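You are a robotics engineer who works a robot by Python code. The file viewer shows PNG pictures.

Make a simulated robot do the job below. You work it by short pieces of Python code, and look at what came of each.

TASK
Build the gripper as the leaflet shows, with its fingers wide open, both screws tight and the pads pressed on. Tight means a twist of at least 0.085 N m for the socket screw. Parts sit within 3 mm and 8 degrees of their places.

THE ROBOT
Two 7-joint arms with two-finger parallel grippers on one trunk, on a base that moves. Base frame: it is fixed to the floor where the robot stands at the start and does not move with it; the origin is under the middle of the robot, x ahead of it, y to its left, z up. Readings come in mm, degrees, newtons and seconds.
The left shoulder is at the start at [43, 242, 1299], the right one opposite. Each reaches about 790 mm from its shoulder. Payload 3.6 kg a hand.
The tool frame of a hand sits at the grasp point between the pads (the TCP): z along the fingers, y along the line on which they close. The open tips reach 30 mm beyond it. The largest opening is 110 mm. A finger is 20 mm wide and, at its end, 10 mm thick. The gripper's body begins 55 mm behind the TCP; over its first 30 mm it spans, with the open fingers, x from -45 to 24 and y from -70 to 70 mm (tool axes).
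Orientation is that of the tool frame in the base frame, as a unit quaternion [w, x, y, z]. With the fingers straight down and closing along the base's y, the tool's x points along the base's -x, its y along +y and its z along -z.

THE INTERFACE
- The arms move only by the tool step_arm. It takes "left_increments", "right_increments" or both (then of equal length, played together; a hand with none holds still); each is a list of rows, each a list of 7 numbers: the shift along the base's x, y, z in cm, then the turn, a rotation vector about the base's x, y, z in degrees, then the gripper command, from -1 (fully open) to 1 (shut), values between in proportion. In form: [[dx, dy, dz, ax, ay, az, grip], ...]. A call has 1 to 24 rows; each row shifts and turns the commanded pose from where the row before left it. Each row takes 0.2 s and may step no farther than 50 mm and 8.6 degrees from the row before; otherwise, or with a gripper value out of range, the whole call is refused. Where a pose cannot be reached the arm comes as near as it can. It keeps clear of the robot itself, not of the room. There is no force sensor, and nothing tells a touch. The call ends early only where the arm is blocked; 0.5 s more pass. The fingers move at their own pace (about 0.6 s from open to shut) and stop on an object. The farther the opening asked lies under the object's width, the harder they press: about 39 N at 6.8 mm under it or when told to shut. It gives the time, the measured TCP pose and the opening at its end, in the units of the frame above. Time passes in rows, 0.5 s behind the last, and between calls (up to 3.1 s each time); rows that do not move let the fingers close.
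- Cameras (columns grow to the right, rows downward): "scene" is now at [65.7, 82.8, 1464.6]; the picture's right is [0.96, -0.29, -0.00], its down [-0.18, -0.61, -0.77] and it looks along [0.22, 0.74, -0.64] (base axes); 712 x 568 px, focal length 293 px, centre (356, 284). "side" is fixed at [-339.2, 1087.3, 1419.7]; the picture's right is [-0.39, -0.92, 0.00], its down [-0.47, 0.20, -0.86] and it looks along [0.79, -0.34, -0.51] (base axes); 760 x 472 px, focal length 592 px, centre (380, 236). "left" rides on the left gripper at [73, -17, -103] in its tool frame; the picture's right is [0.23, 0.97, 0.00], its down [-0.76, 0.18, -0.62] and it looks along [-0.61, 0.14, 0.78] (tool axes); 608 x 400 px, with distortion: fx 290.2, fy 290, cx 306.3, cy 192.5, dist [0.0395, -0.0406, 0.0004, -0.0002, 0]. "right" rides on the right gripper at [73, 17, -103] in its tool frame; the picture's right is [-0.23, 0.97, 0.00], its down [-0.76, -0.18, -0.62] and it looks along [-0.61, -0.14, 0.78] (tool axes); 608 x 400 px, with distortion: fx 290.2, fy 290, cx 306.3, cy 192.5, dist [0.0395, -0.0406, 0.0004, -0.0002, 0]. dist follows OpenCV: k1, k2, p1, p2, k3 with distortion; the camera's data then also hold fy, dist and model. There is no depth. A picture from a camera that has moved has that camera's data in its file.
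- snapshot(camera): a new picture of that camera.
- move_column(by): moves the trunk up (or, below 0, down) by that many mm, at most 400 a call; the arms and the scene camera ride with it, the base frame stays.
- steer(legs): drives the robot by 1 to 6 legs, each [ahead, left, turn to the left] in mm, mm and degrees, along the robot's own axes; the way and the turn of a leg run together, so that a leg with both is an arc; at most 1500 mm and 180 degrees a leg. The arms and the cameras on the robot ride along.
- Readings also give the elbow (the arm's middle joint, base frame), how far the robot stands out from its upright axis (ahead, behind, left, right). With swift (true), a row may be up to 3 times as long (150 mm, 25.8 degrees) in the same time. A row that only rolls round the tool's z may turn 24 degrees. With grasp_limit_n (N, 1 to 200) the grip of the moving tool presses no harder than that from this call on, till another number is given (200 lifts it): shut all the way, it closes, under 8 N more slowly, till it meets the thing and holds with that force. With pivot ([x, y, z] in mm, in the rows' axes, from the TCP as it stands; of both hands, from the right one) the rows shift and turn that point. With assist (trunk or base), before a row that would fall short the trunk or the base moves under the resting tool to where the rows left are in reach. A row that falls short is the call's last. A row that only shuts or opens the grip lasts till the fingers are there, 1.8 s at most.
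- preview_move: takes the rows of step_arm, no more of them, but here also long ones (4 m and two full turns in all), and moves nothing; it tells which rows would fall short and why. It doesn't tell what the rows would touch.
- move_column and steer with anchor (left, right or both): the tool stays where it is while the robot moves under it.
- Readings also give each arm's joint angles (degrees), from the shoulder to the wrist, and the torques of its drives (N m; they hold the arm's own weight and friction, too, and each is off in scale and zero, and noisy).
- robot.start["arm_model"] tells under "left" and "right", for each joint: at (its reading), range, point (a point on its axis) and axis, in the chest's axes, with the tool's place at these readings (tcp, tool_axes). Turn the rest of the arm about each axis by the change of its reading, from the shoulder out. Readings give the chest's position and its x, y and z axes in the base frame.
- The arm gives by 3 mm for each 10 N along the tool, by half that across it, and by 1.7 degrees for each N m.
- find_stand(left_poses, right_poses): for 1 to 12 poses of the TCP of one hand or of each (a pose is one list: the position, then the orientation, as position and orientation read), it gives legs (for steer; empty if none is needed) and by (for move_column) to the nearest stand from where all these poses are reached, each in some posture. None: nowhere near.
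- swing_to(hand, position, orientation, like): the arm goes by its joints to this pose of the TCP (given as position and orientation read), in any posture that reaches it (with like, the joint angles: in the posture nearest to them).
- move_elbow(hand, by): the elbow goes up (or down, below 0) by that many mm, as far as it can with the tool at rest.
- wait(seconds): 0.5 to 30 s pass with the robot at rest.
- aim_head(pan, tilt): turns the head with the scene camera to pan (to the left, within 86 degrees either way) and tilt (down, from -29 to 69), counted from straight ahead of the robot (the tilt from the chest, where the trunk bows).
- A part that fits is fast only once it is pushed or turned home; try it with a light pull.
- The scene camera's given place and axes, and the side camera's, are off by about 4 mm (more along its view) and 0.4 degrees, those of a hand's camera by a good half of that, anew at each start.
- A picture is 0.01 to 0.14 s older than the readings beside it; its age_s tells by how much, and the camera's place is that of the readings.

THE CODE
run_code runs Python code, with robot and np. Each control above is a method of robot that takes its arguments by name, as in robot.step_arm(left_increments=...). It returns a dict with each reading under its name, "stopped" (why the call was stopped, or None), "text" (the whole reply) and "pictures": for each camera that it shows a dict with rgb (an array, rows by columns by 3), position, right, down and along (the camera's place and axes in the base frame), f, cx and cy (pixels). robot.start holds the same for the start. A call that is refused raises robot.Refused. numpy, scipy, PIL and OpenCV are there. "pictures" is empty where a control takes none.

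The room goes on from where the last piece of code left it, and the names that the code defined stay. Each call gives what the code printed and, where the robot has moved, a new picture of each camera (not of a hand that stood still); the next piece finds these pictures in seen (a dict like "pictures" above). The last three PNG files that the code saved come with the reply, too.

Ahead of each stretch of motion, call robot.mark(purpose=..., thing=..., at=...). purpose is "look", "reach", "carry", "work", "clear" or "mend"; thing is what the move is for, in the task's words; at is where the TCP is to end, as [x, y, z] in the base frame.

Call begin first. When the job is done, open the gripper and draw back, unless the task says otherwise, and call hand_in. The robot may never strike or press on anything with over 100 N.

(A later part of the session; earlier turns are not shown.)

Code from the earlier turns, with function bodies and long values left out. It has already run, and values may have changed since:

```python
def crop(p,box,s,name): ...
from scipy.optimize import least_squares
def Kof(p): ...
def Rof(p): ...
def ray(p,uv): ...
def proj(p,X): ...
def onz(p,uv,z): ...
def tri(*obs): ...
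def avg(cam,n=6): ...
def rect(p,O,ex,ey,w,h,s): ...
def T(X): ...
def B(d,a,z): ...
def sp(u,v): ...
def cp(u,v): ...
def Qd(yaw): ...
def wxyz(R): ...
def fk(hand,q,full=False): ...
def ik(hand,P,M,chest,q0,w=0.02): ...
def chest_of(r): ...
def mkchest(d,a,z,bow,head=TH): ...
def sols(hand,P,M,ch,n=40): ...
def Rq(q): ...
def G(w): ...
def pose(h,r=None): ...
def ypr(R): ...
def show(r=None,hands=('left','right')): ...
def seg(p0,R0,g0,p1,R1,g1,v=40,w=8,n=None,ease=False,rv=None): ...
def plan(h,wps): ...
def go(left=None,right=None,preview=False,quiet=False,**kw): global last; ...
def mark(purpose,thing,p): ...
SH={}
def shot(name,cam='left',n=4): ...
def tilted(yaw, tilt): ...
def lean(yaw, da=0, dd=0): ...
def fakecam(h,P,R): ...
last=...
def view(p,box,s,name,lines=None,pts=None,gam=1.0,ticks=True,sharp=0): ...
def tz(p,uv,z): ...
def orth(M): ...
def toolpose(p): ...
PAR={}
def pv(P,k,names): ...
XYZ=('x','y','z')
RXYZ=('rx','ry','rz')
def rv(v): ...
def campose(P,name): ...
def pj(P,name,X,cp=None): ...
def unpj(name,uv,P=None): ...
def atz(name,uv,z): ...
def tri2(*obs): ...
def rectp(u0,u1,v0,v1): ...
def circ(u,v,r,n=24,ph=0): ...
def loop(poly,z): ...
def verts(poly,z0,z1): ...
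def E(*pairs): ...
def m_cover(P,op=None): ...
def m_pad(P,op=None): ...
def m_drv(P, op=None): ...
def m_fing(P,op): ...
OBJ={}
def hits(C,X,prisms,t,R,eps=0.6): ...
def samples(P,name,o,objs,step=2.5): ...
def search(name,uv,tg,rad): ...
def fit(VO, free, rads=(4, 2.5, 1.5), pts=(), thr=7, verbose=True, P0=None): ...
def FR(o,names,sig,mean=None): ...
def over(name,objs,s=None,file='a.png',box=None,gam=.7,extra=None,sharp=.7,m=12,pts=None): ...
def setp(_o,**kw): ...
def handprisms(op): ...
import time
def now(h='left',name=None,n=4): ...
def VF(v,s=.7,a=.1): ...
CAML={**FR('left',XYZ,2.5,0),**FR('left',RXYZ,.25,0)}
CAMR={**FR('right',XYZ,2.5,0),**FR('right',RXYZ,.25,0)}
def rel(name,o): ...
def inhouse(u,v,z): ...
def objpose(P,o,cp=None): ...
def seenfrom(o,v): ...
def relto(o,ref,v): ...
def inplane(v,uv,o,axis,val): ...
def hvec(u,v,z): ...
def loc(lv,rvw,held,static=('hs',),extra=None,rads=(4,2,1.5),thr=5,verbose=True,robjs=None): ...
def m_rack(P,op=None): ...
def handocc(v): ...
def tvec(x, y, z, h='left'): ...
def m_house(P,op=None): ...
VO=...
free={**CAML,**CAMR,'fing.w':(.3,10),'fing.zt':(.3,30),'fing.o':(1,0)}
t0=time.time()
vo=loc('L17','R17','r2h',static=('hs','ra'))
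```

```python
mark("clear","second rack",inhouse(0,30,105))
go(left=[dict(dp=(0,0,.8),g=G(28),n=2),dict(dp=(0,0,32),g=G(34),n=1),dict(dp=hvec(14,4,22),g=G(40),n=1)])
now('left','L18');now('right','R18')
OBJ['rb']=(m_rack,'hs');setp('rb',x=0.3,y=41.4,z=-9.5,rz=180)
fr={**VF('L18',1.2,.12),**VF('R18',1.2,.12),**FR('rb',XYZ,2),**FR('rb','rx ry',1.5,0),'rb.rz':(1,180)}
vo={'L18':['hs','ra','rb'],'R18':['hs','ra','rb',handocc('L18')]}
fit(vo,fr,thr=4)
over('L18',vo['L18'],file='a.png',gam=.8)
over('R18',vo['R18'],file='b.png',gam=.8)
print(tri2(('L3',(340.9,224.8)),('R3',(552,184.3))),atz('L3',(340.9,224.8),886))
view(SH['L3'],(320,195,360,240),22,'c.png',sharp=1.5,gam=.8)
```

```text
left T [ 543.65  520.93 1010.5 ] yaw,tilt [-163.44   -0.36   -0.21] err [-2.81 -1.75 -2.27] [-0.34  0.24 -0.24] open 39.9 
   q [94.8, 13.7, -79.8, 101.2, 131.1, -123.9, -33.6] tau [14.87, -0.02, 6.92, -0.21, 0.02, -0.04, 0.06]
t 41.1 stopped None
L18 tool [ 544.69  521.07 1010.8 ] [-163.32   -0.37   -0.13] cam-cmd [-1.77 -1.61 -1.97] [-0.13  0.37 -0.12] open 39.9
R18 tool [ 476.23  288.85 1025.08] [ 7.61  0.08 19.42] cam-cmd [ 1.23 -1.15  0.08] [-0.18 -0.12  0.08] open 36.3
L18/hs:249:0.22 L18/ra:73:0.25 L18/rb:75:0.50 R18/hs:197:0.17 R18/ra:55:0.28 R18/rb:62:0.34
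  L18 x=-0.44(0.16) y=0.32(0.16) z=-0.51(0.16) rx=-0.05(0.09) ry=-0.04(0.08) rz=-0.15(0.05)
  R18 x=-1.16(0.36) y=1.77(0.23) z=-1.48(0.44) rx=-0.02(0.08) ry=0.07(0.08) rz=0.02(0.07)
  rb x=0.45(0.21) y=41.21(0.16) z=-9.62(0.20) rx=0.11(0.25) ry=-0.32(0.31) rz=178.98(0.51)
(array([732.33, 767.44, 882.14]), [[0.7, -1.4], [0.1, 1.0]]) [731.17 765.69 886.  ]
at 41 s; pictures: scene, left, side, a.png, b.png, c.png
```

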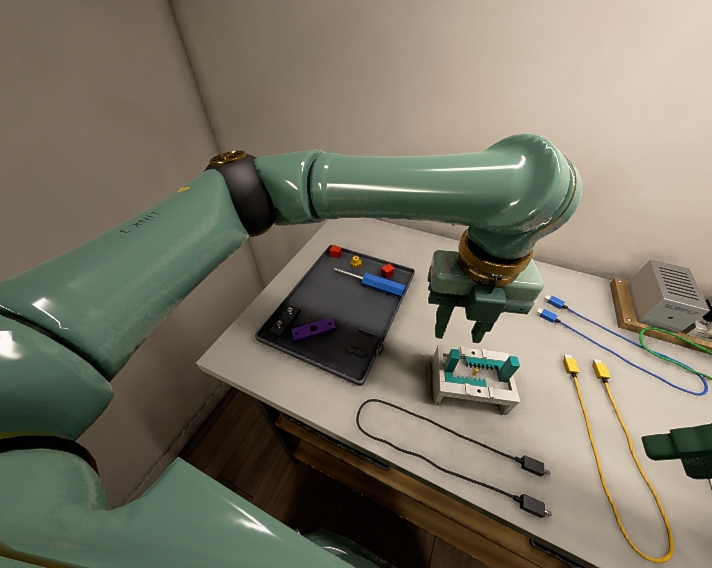

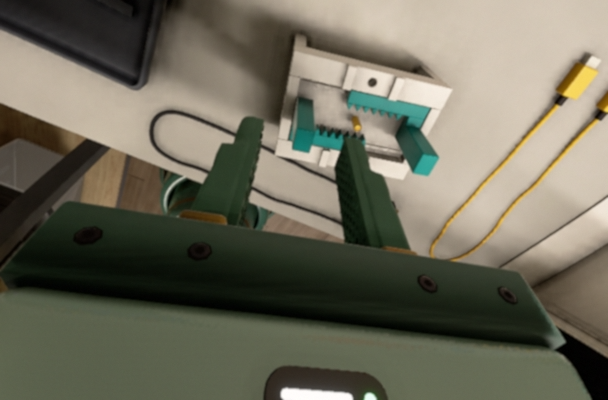

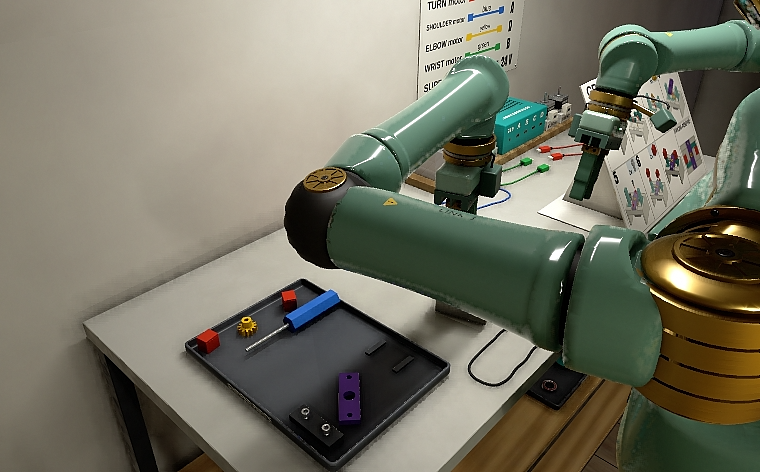

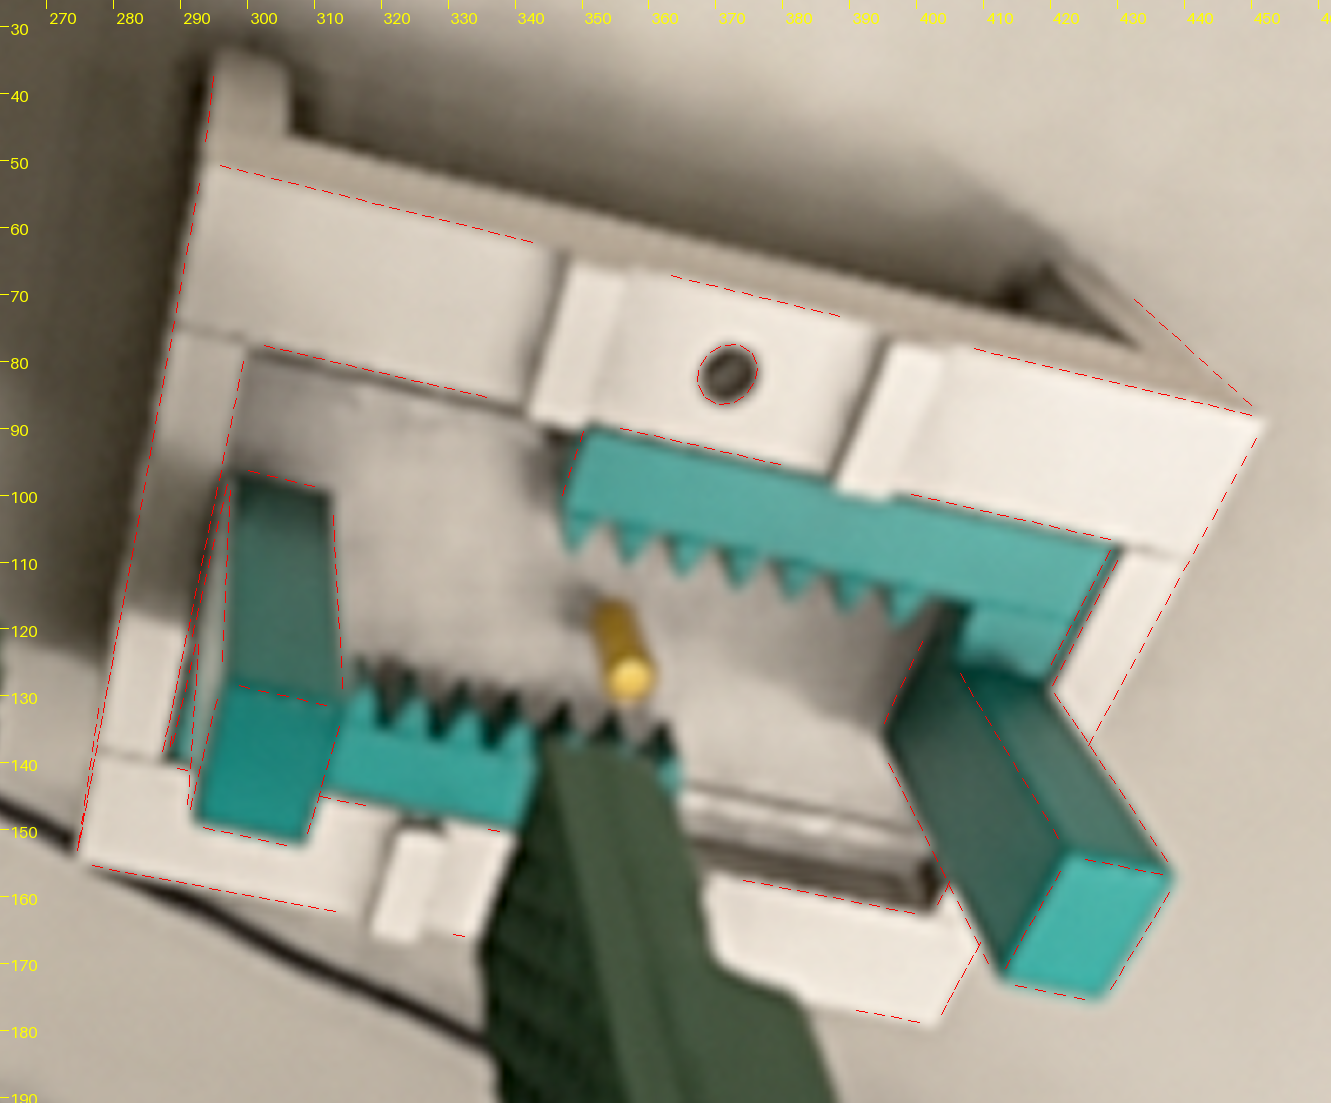

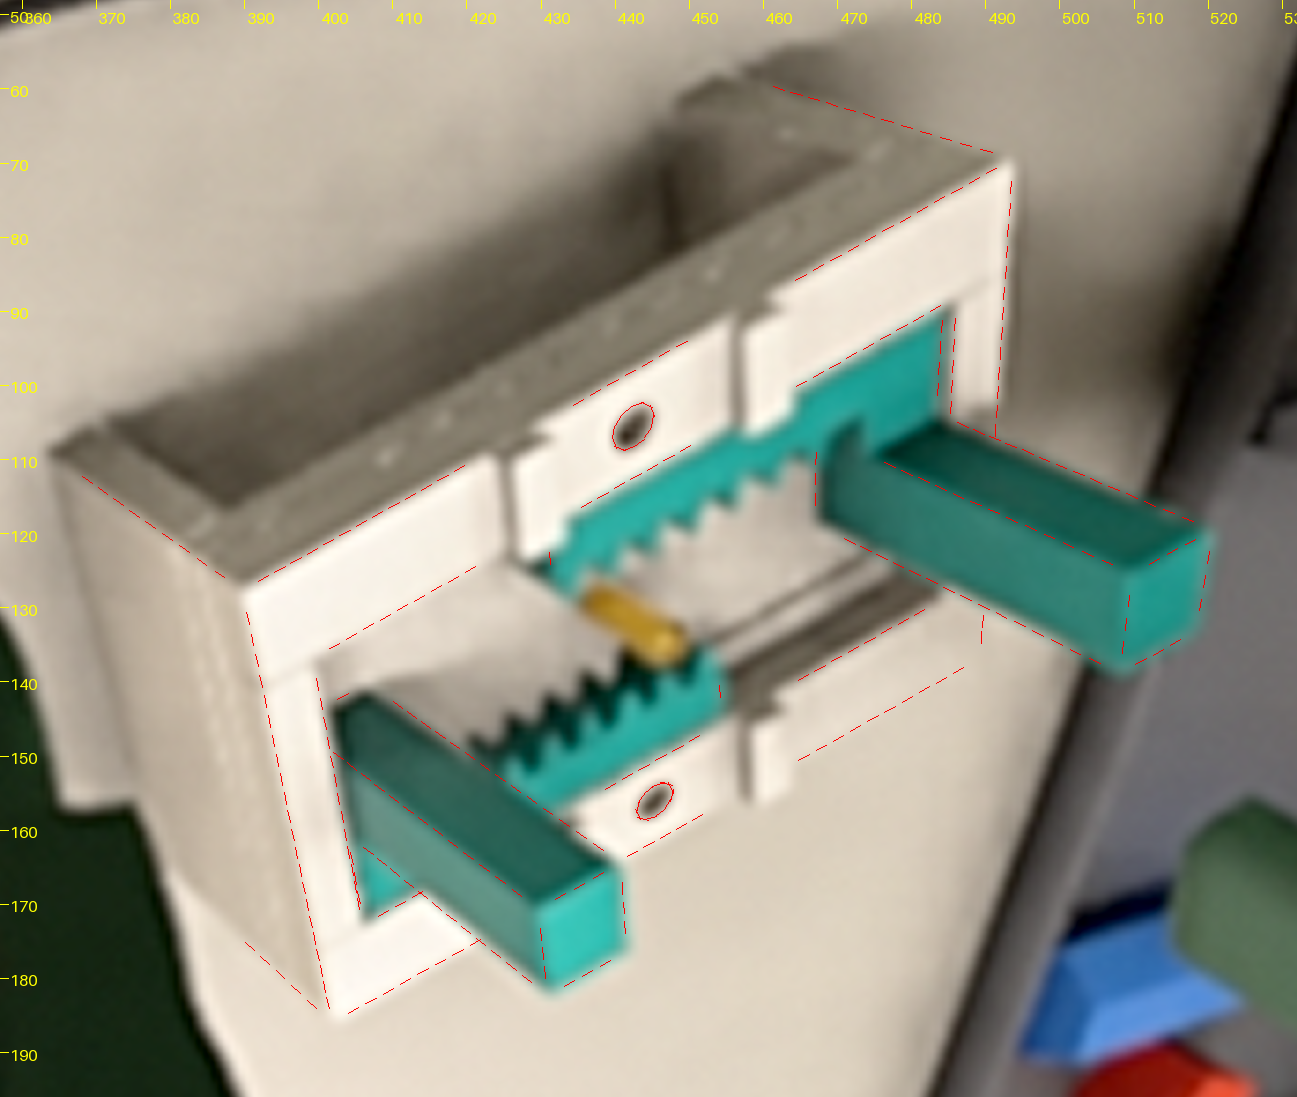

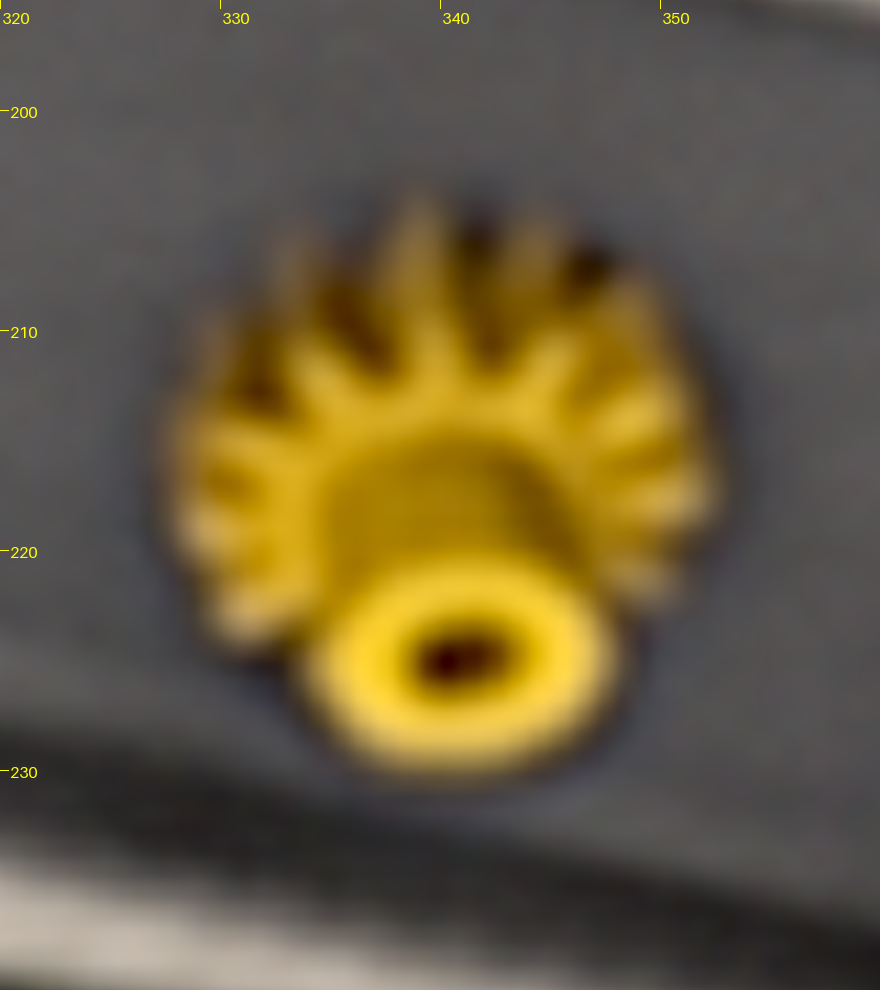

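```python
tips=atz('L3',[(339.7,208.5),(333.3,210.3),(346,210),(350.2,213),(351.8,217.7),(329,214),(328.3,219.3),(330.5,223.7),(349.7,222)],872.4)
s=least_squares(lambda x:np.hypot(tips[:,0]-x[0],tips[:,1]-x[1])-x[2],[733,767,13]);print(s.x)
ang=np.degrees(np.arctan2(tips[:,1]-s.x[1],tips[:,0]-s.x[0]));print(ang,ang%30)
for z in (880,882,884,886):print(z,atz('L3',(340.9,224.8),z))
ph=np.degrees(np.angle(np.exp(1j*np.radians(ang*12)).mean()))/12;print(ph)
yaw=ph-1.9;yaw=yaw-30*np.round((yaw+163)/30);print(yaw)
mark("reach","pinion",(s.x[0],s.x[1],904))
wp=[dict(p=(690,720,985),yaw=yaw,v=45),dict(p=(s.x[0]-3,s.x[1]-4,960),n=2),dict(p=(s.x[0],s.x[1],938),n=2)]
go(left=wp,preview=True)
```

```text
[732.83 766.28  14.25]
[-157.79 -126.95  170.47  140.72  107.73  -96.69  -60.83  -28.06   78.1 ] [22.21 23.05 20.47 20.72 17.73 23.31 29.17  1.94 18.1 ]
880 [736.6  768.54 880.  ]
882 [734.79 767.59 882.  ]
884 [732.98 766.64 884.  ]
886 [731.17 765.69 886.  ]
-7.737436218789683
-159.63743621878967
10 rows; every row is in reach
at 41 s; pictures: scene, side
```

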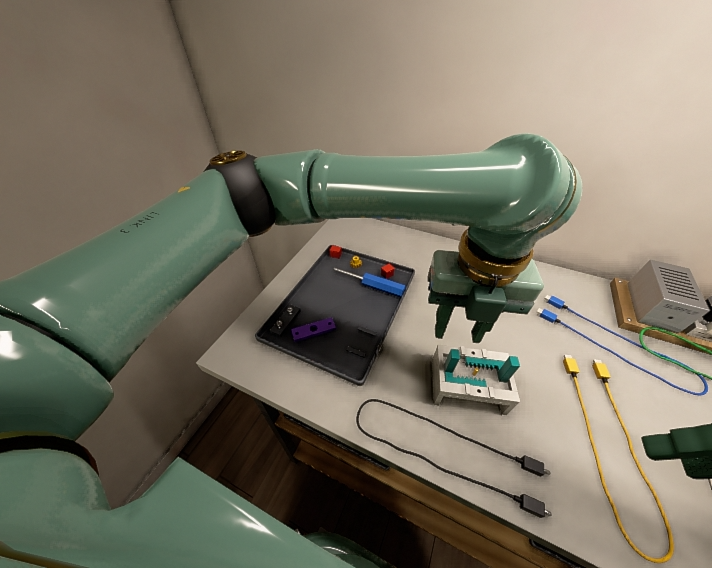

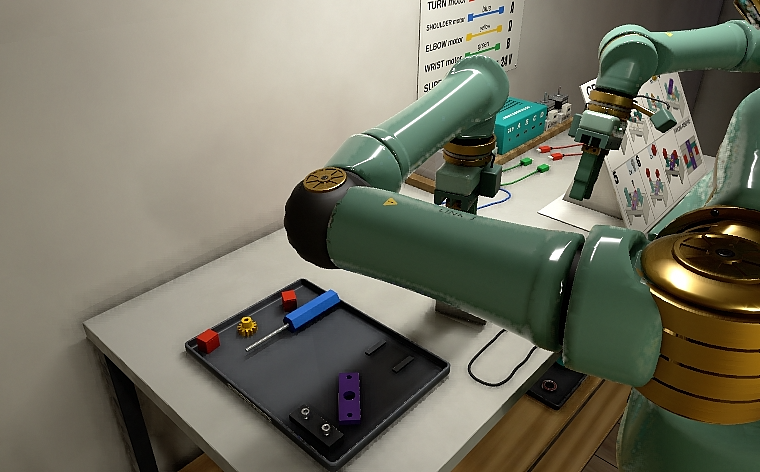

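```python
go(left=wp)
now('left','L19')
def gearpoly(r0,r1,w0,w1,n=12):
    out=[]
    for k in range(n):
        c,s_=np.cos(2*np.pi*k/n),np.sin(2*np.pi*k/n)
        out.append(np.array([[r0,-w0],[r1,-w1],[r1,w1],[r0,w0]])@np.array([[c,s_],[-s_,c]]))
    return out
def m_pin(P,op=None):
    r0,r1,w0,w1,hg,rh,H,rb=pv(P,'gear',('r0','r1','w0','w1','hg','rh','H','rb'))
    tp=gearpoly(r0,r1,w0,w1);e=[loop(circ(0,0,rh,24),H),loop(circ(0,0,rb,12),H)]
    for t in tp: e.append(loop(t,hg)[[0,2]])
    return np.concatenate(e),[(t,0,hg) for t in tp]+[(circ(0,0,r0,12),0,hg),(circ(0,0,rh,24),0,H)]
setp('gear',r0=9.8,r1=14,w0=2,w1=.5,hg=8,rh=7,H=20,rb=3.3)
OBJ['pn']=(m_pin,None);setp('pn',x=732.8,y=766.4,z=864.4,rz=-7.7)
over('L19',['pn','p1','p2'],file='a.png',gam=.8)
over('L19',['pn'],file='b.png',gam=.8)
```

```text
left T [733.89 764.85 937.4 ] yaw,tilt [-159.74    0.      0.11] err [ 1.06 -1.43 -0.6 ] [ 0.11  0.04 -0.1 ] open 39.9 
   q [80.9, 27.1, -61.8, 61.8, 108.7, -122.6, -89.0] tau [18.62, 0.59, 5.27, 2.12, -0.05, -0.09, 0.09]
t 44.1 stopped None
L19 tool [733.2  763.88 937.33] [-159.62   -0.02   -0.  ] cam-cmd [ 0.37 -2.41 -0.67] [-0.    0.02  0.02] open 39.9
at 44 s; pictures: scene, left, side, a.png, b.png
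```

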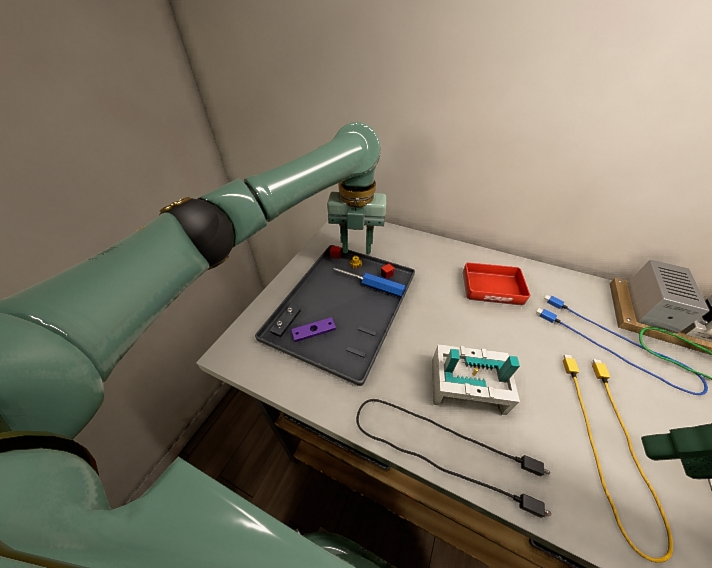

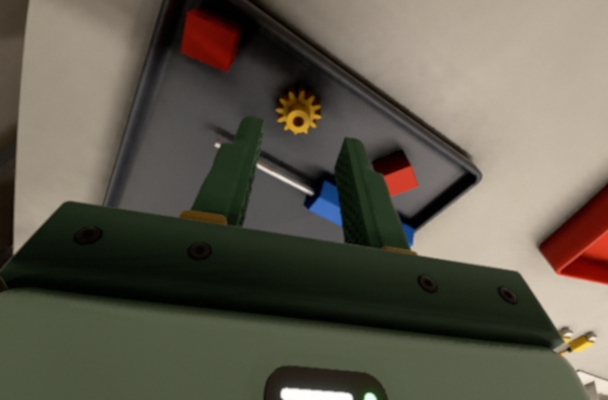

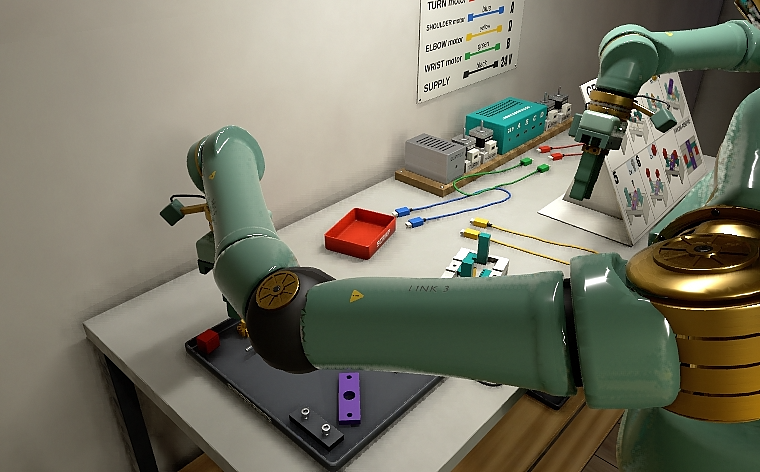

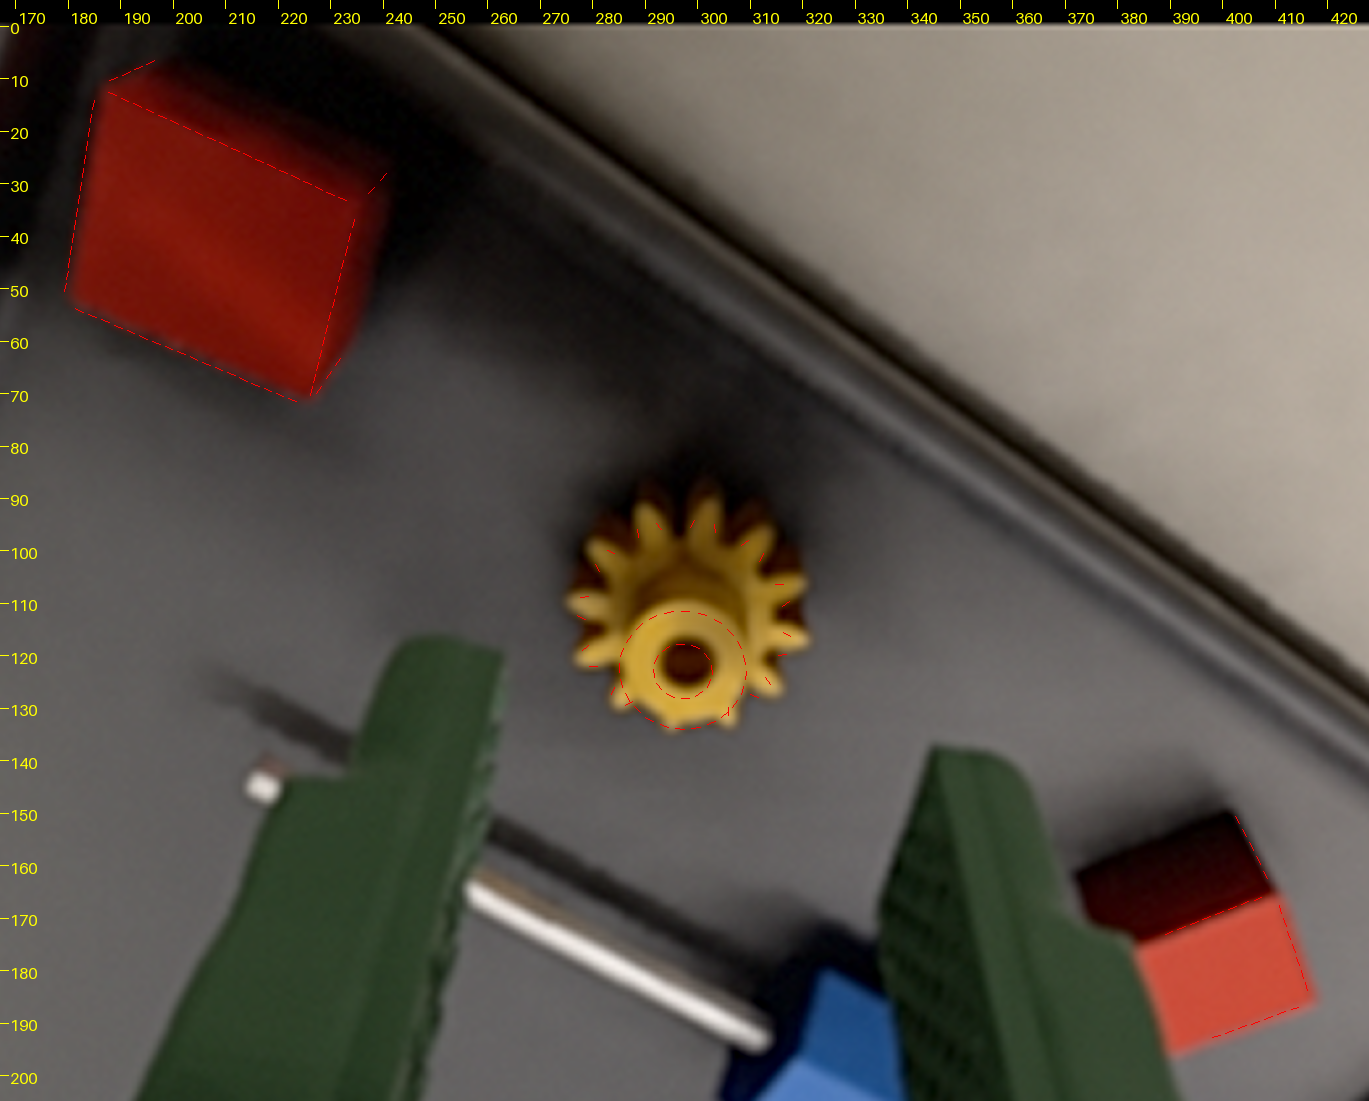

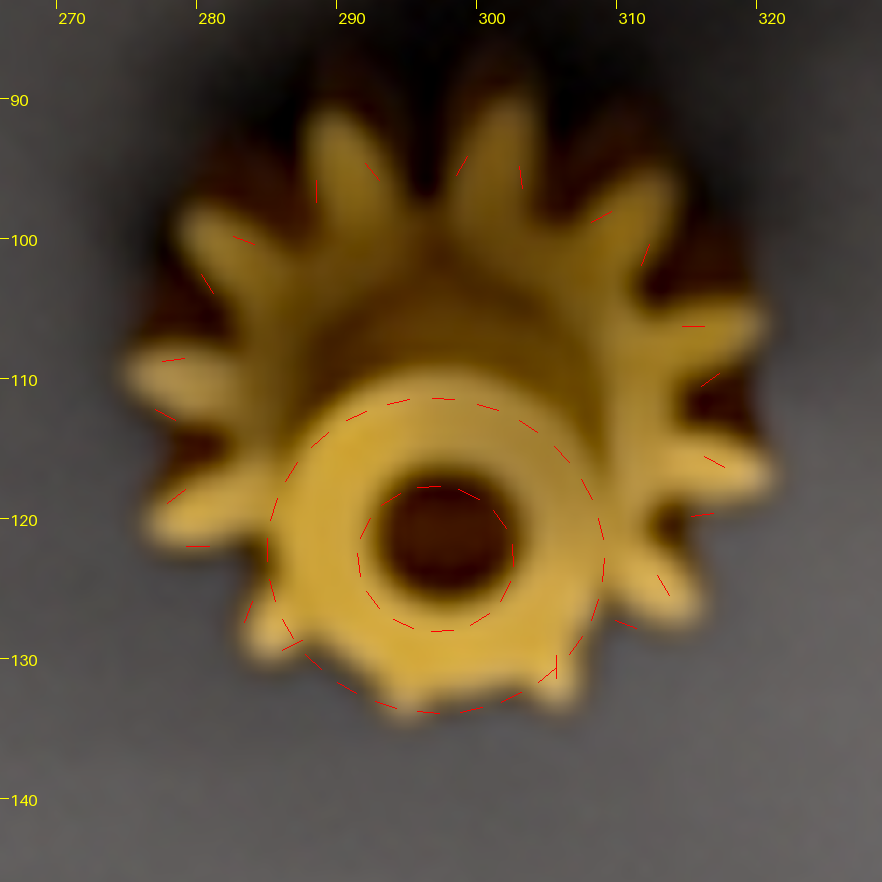

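```python
setp('L19',x=-.8,y=-.4)
fr={**VF('L19',.9,.08),**FR('pn','x y rz',3),**FR('gear','w0 w1 rh H rb hg',.7),**FR('p1','x y z rz',3),**FR('p2','x y z rz',3),**FR('pad','U V',.5)}
vo={'L19':['pn','p1','p2'],'L3':['pn','p1','p2'],'L13':['p1'],'R3':['p1','p2']}
fit(vo,fr,rads=(2.5,1.5,1.2),thr=5)
print(rel('L19','pn'))
over('L19',['pn'],file='b.png',gam=.8)
```

```text
L19/pn:56:0.20 L19/p1:28:0.11 L19/p2:72:0.24 L3/pn:55:0.30 L3/p1:27:0.23 L3/p2:17:0.13 L13/p1:46:0.13 R3/p1:19:0.31 R3/p2:14:0.65
  L19 x=-0.53(0.36) y=0.43(0.25) z=-0.10(0.33) rx=0.01(0.08) ry=-0.00(0.08) rz=-0.02(0.08)
  pn x=733.25(0.25) y=766.93(0.16) rz=-6.36(0.41)
  gear w0=2.05(0.50) w1=0.55(0.50) rh=7.05(0.08) H=19.60(0.28) rb=3.25(0.09) hg=8.42(0.32)
  p1 x=733.20(0.24) y=688.36(0.09) z=884.94(0.23) rz=-29.75(0.51)
  p2 x=743.57(0.29) y=825.05(0.29) z=884.92(0.35) rz=100.09(0.65)
  pad U=11.51(0.08) V=9.47(0.06)
(array([ -1.47,  -2.24, -72.83]), array([  0.02,  -0.02, 153.27]))
at 44 s; pictures: b.png
```

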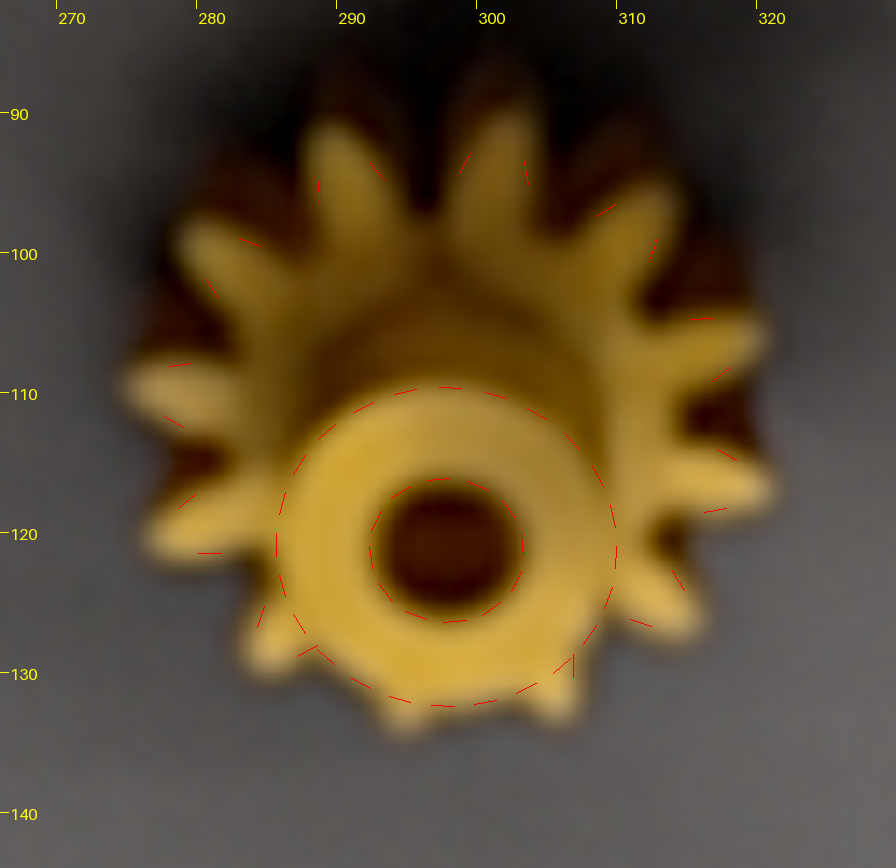

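```python
go(left=[dict(dp=(.6,1.5,-24),g=G(28),n=2),dict(dp=(0,0,-8),g=G(26),n=1),dict(g=1,n=1)])
now('left','L20')
OBJ['pnh']=(m_pin,'left');setp('pnh',x=0,y=0,z=-41,rz=3.3)
over('L20',['pnh','p2'],file='a.png',gam=.8)
if 10<last['left_opening']<15:
    tgt=inhouse(0,0,41+12);mark("carry","pinion",inhouse(0,0,32))
    wp=[dict(dp=(0,0,35),n=1),dict(dp=(-25,-35,45),n=2),dict(p=tgt+[20,30,55],yaw=-164.5,v=45),dict(p=tgt+[0,0,42],n=1),dict(p=tgt+[0,0,8],n=2),dict(p=tgt,n=2)]
    go(left=wp)
    now('left','L21');now('right','R21')
    over('L21',['hs','pnh','ra','rb'],file='b.png',gam=.8)
```

```text
left T [732.56 766.76 905.3 ] yaw,tilt [-159.74   -0.23    0.01] err [-0.87 -1.02 -0.7 ] [-0.09  0.21 -0.1 ] open 12.7 
   q [77.8, 26.1, -61.2, 59.2, 103.7, -117.9, -93.6] tau [17.84, 1.17, 5.28, 2.34, -0.11, 0.0, 0.03]
t 45.6 stopped None
L20 tool [733.97 766.99 904.49] [-159.64   -0.21   -0.07] cam-cmd [ 0.54 -0.79 -1.51] [-0.07  0.21 -0.  ] open 12.7
left T [543.91 474.84 965.3 ] yaw,tilt [-164.32    0.01    0.11] err [-0.84 -0.07  0.77] [0.11 0.04 0.18] open 12.7 
   q [88.2, 5.1, -80.8, 93.7, 121.8, -122.5, -35.6] tau [14.31, -0.92, 7.22, 1.01, -0.08, 0.04, 0.07]
t 49.1 stopped None
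L21 tool [545.39 474.   965.45] [-164.25    0.08    0.08] cam-cmd [ 0.65 -0.91  0.92] [ 0.08 -0.08  0.25] open 12.7
R21 tool [ 476.06  288.63 1025.22] [ 7.6   0.1  19.44] cam-cmd [ 1.06 -1.37  0.22] [-0.17 -0.14  0.07] open 36.3
at 49 s; pictures: scene, left, side, a.png, b.png
```

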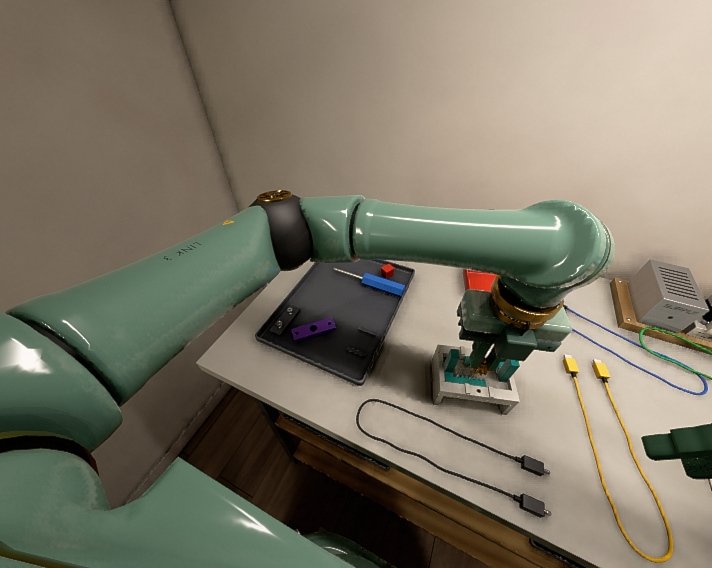

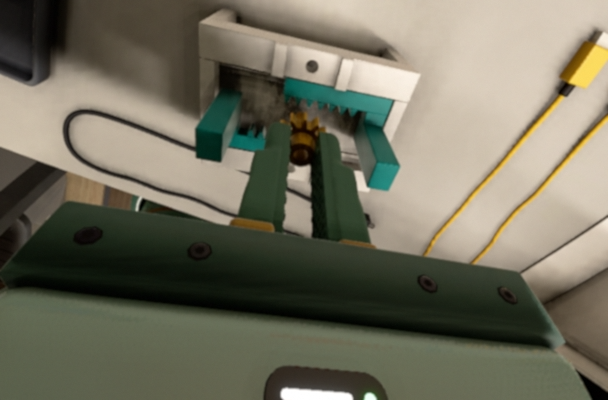

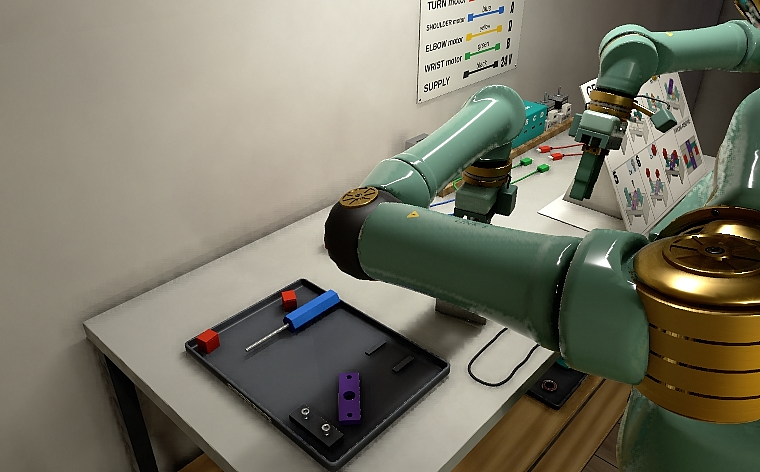

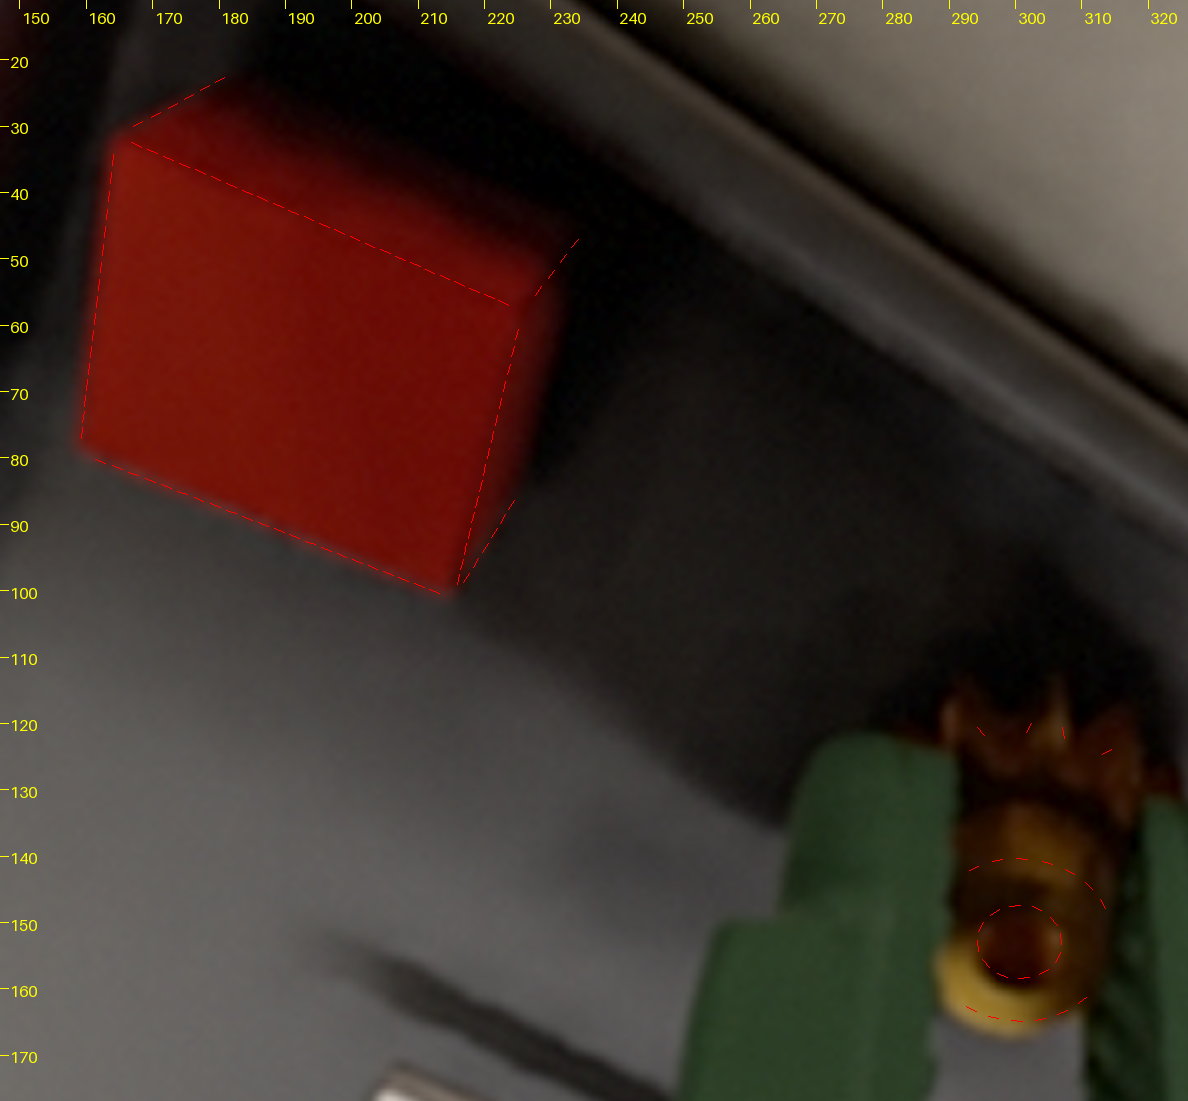

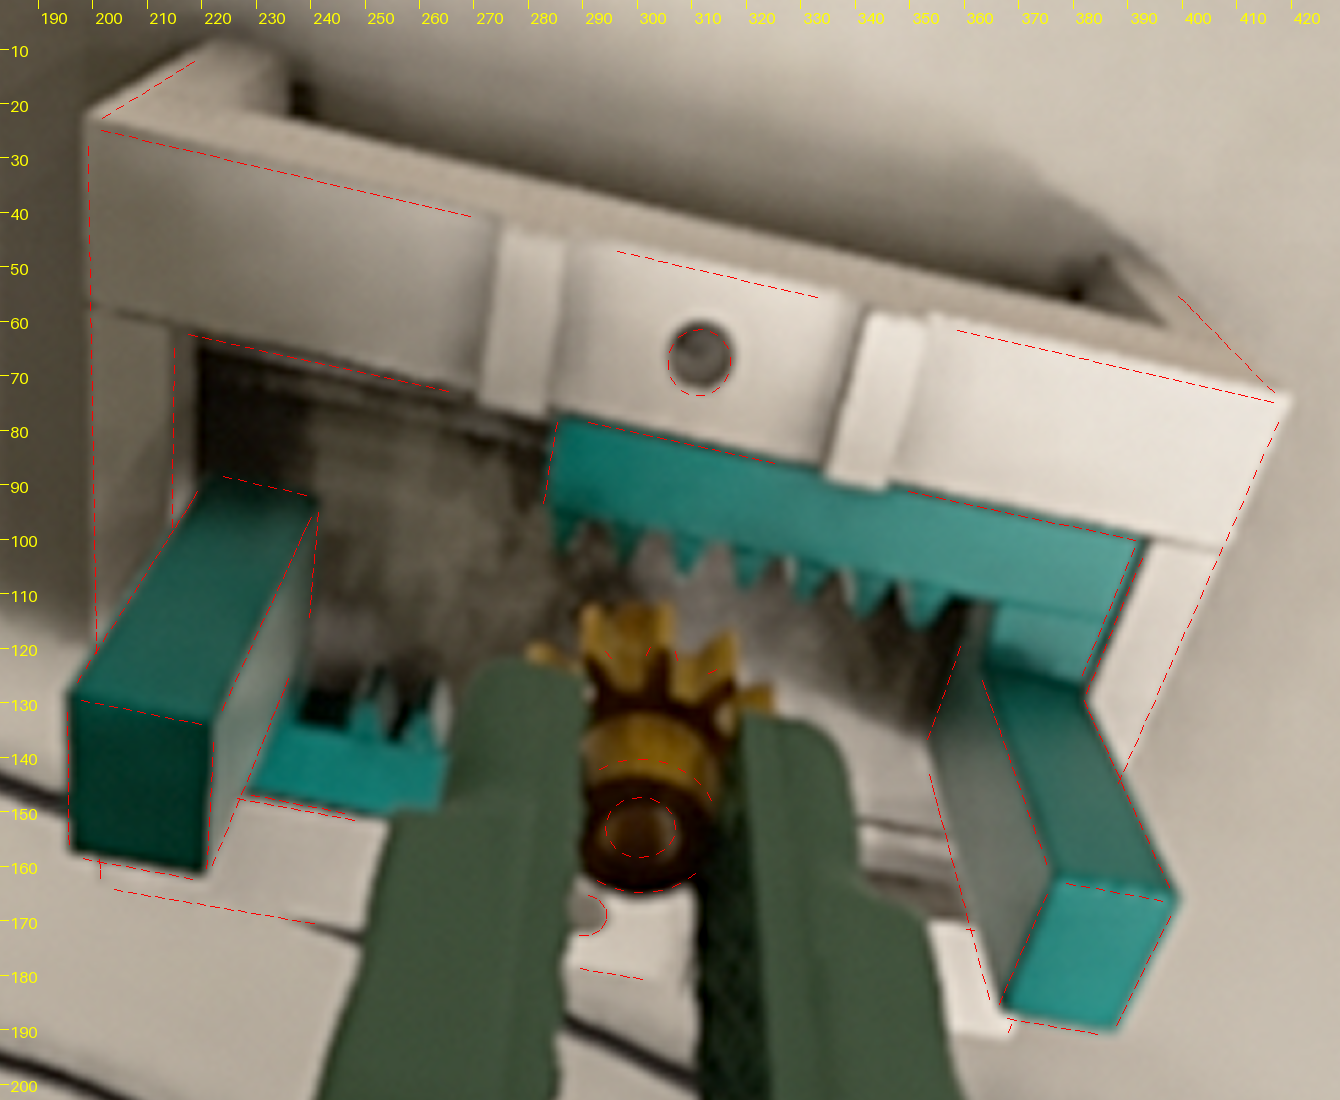

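```python
fit({'L20':['p2']},VF('L20',.8,.08),thr=4)
z0=PAR['pn.z']-campose(PAR,'L20')[2][2];print(z0,rel('L20','pn'))
setp('pnh',z=z0,x=.4,y=-.3)
fit({'L21':['hs','ra','rb','~pnh'],'R21':['hs','ra','rb',handocc('L21')]},{**VF('L21',1.2,.1),**VF('R21',1.2,.1)},thr=4)
vo={'L21':['pnh'],'L20':['pnh'],'R21':[seenfrom('pnh','L21'),handocc('L21'),'~ra','~hs']}
fit(vo,{**FR('pnh','x y',1),'pnh.z':(.4,z0),'pnh.rz':3},rads=(2.5,1.5),thr=4)
print(relto('pnh','hs','L21'))
def gearlines(v,o,zs=(0,)):
    cp=campose(PAR,v);t,R=objpose(PAR,o,cp);L=[]
    r0,r1,w0,w1,hg,rh,H,rb=pv(PAR,'gear',('r0','r1','w0','w1','hg','rh','H','rb'))
    g=np.concatenate(gearpoly(r0,r1,w0,w1));g=np.r_[g,g[:1]]
    for z,c in ((0,'cyan'),(hg,'red')): L.append((pj(PAR,v,np.c_[g,np.full(len(g),z)]@R.T+t,cp),c))
    for r_,z in((rh,H),(rb,H)):
        g=circ(0,0,r_,36);g=np.r_[g,g[:1]];L.append((pj(PAR,v,np.c_[g,np.full(len(g),z)]@R.T+t,cp),'lime'))
    return L
view(SH['L21'],(265,90,340,180),13,'a.png',lines=gearlines('L21','pnh'),gam=.6,sharp=.7)
view(SH['R21'],(415,105,505,180),14,'b.png',lines=gearlines('R21','pnh_L21'),gam=.7,sharp=.7)
view(SH['R21'],(415,105,505,180),14,'c.png',gam=.7,sharp=.7)
```

```text
L20/p2:78:0.26
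  L20 x=0.15(0.31) y=-0.23(0.14) z=0.12(0.57) rx=0.00(0.08) ry=-0.00(0.08) rz=0.00(0.08)
-40.20452593569382 (array([  0.59,  -0.46, -40.21]), array([  0.3 ,   0.06, 153.28]))
L21/hs:261:0.27 L21/ra:100:0.47 L21/rb:95:0.72 R21/hs:170:0.16 R21/ra:51:0.37 R21/rb:45:0.47
  L21 x=-0.98(0.07) y=-0.25(0.06) z=-0.87(0.08) rx=-0.12(0.06) ry=0.03(0.07) rz=-0.02(0.04)
  R21 x=-1.35(0.35) y=1.54(0.23) z=-1.37(0.40) rx=-0.03(0.08) ry=0.05(0.08) rz=0.03(0.07)
L21/pnh:25:0.66 L20/pnh:19:0.54 R21/pnh_L21:13:0.97
  pnh x=0.64(0.25) y=-0.37(0.18) z=-40.15(0.34) rz=3.23(1.23)
(array([-1.26, -0.66, 12.9 ]), array([   0.06,   -0.09, -177.9 ]))
at 49 s; pictures: a.png, b.png, c.png
```

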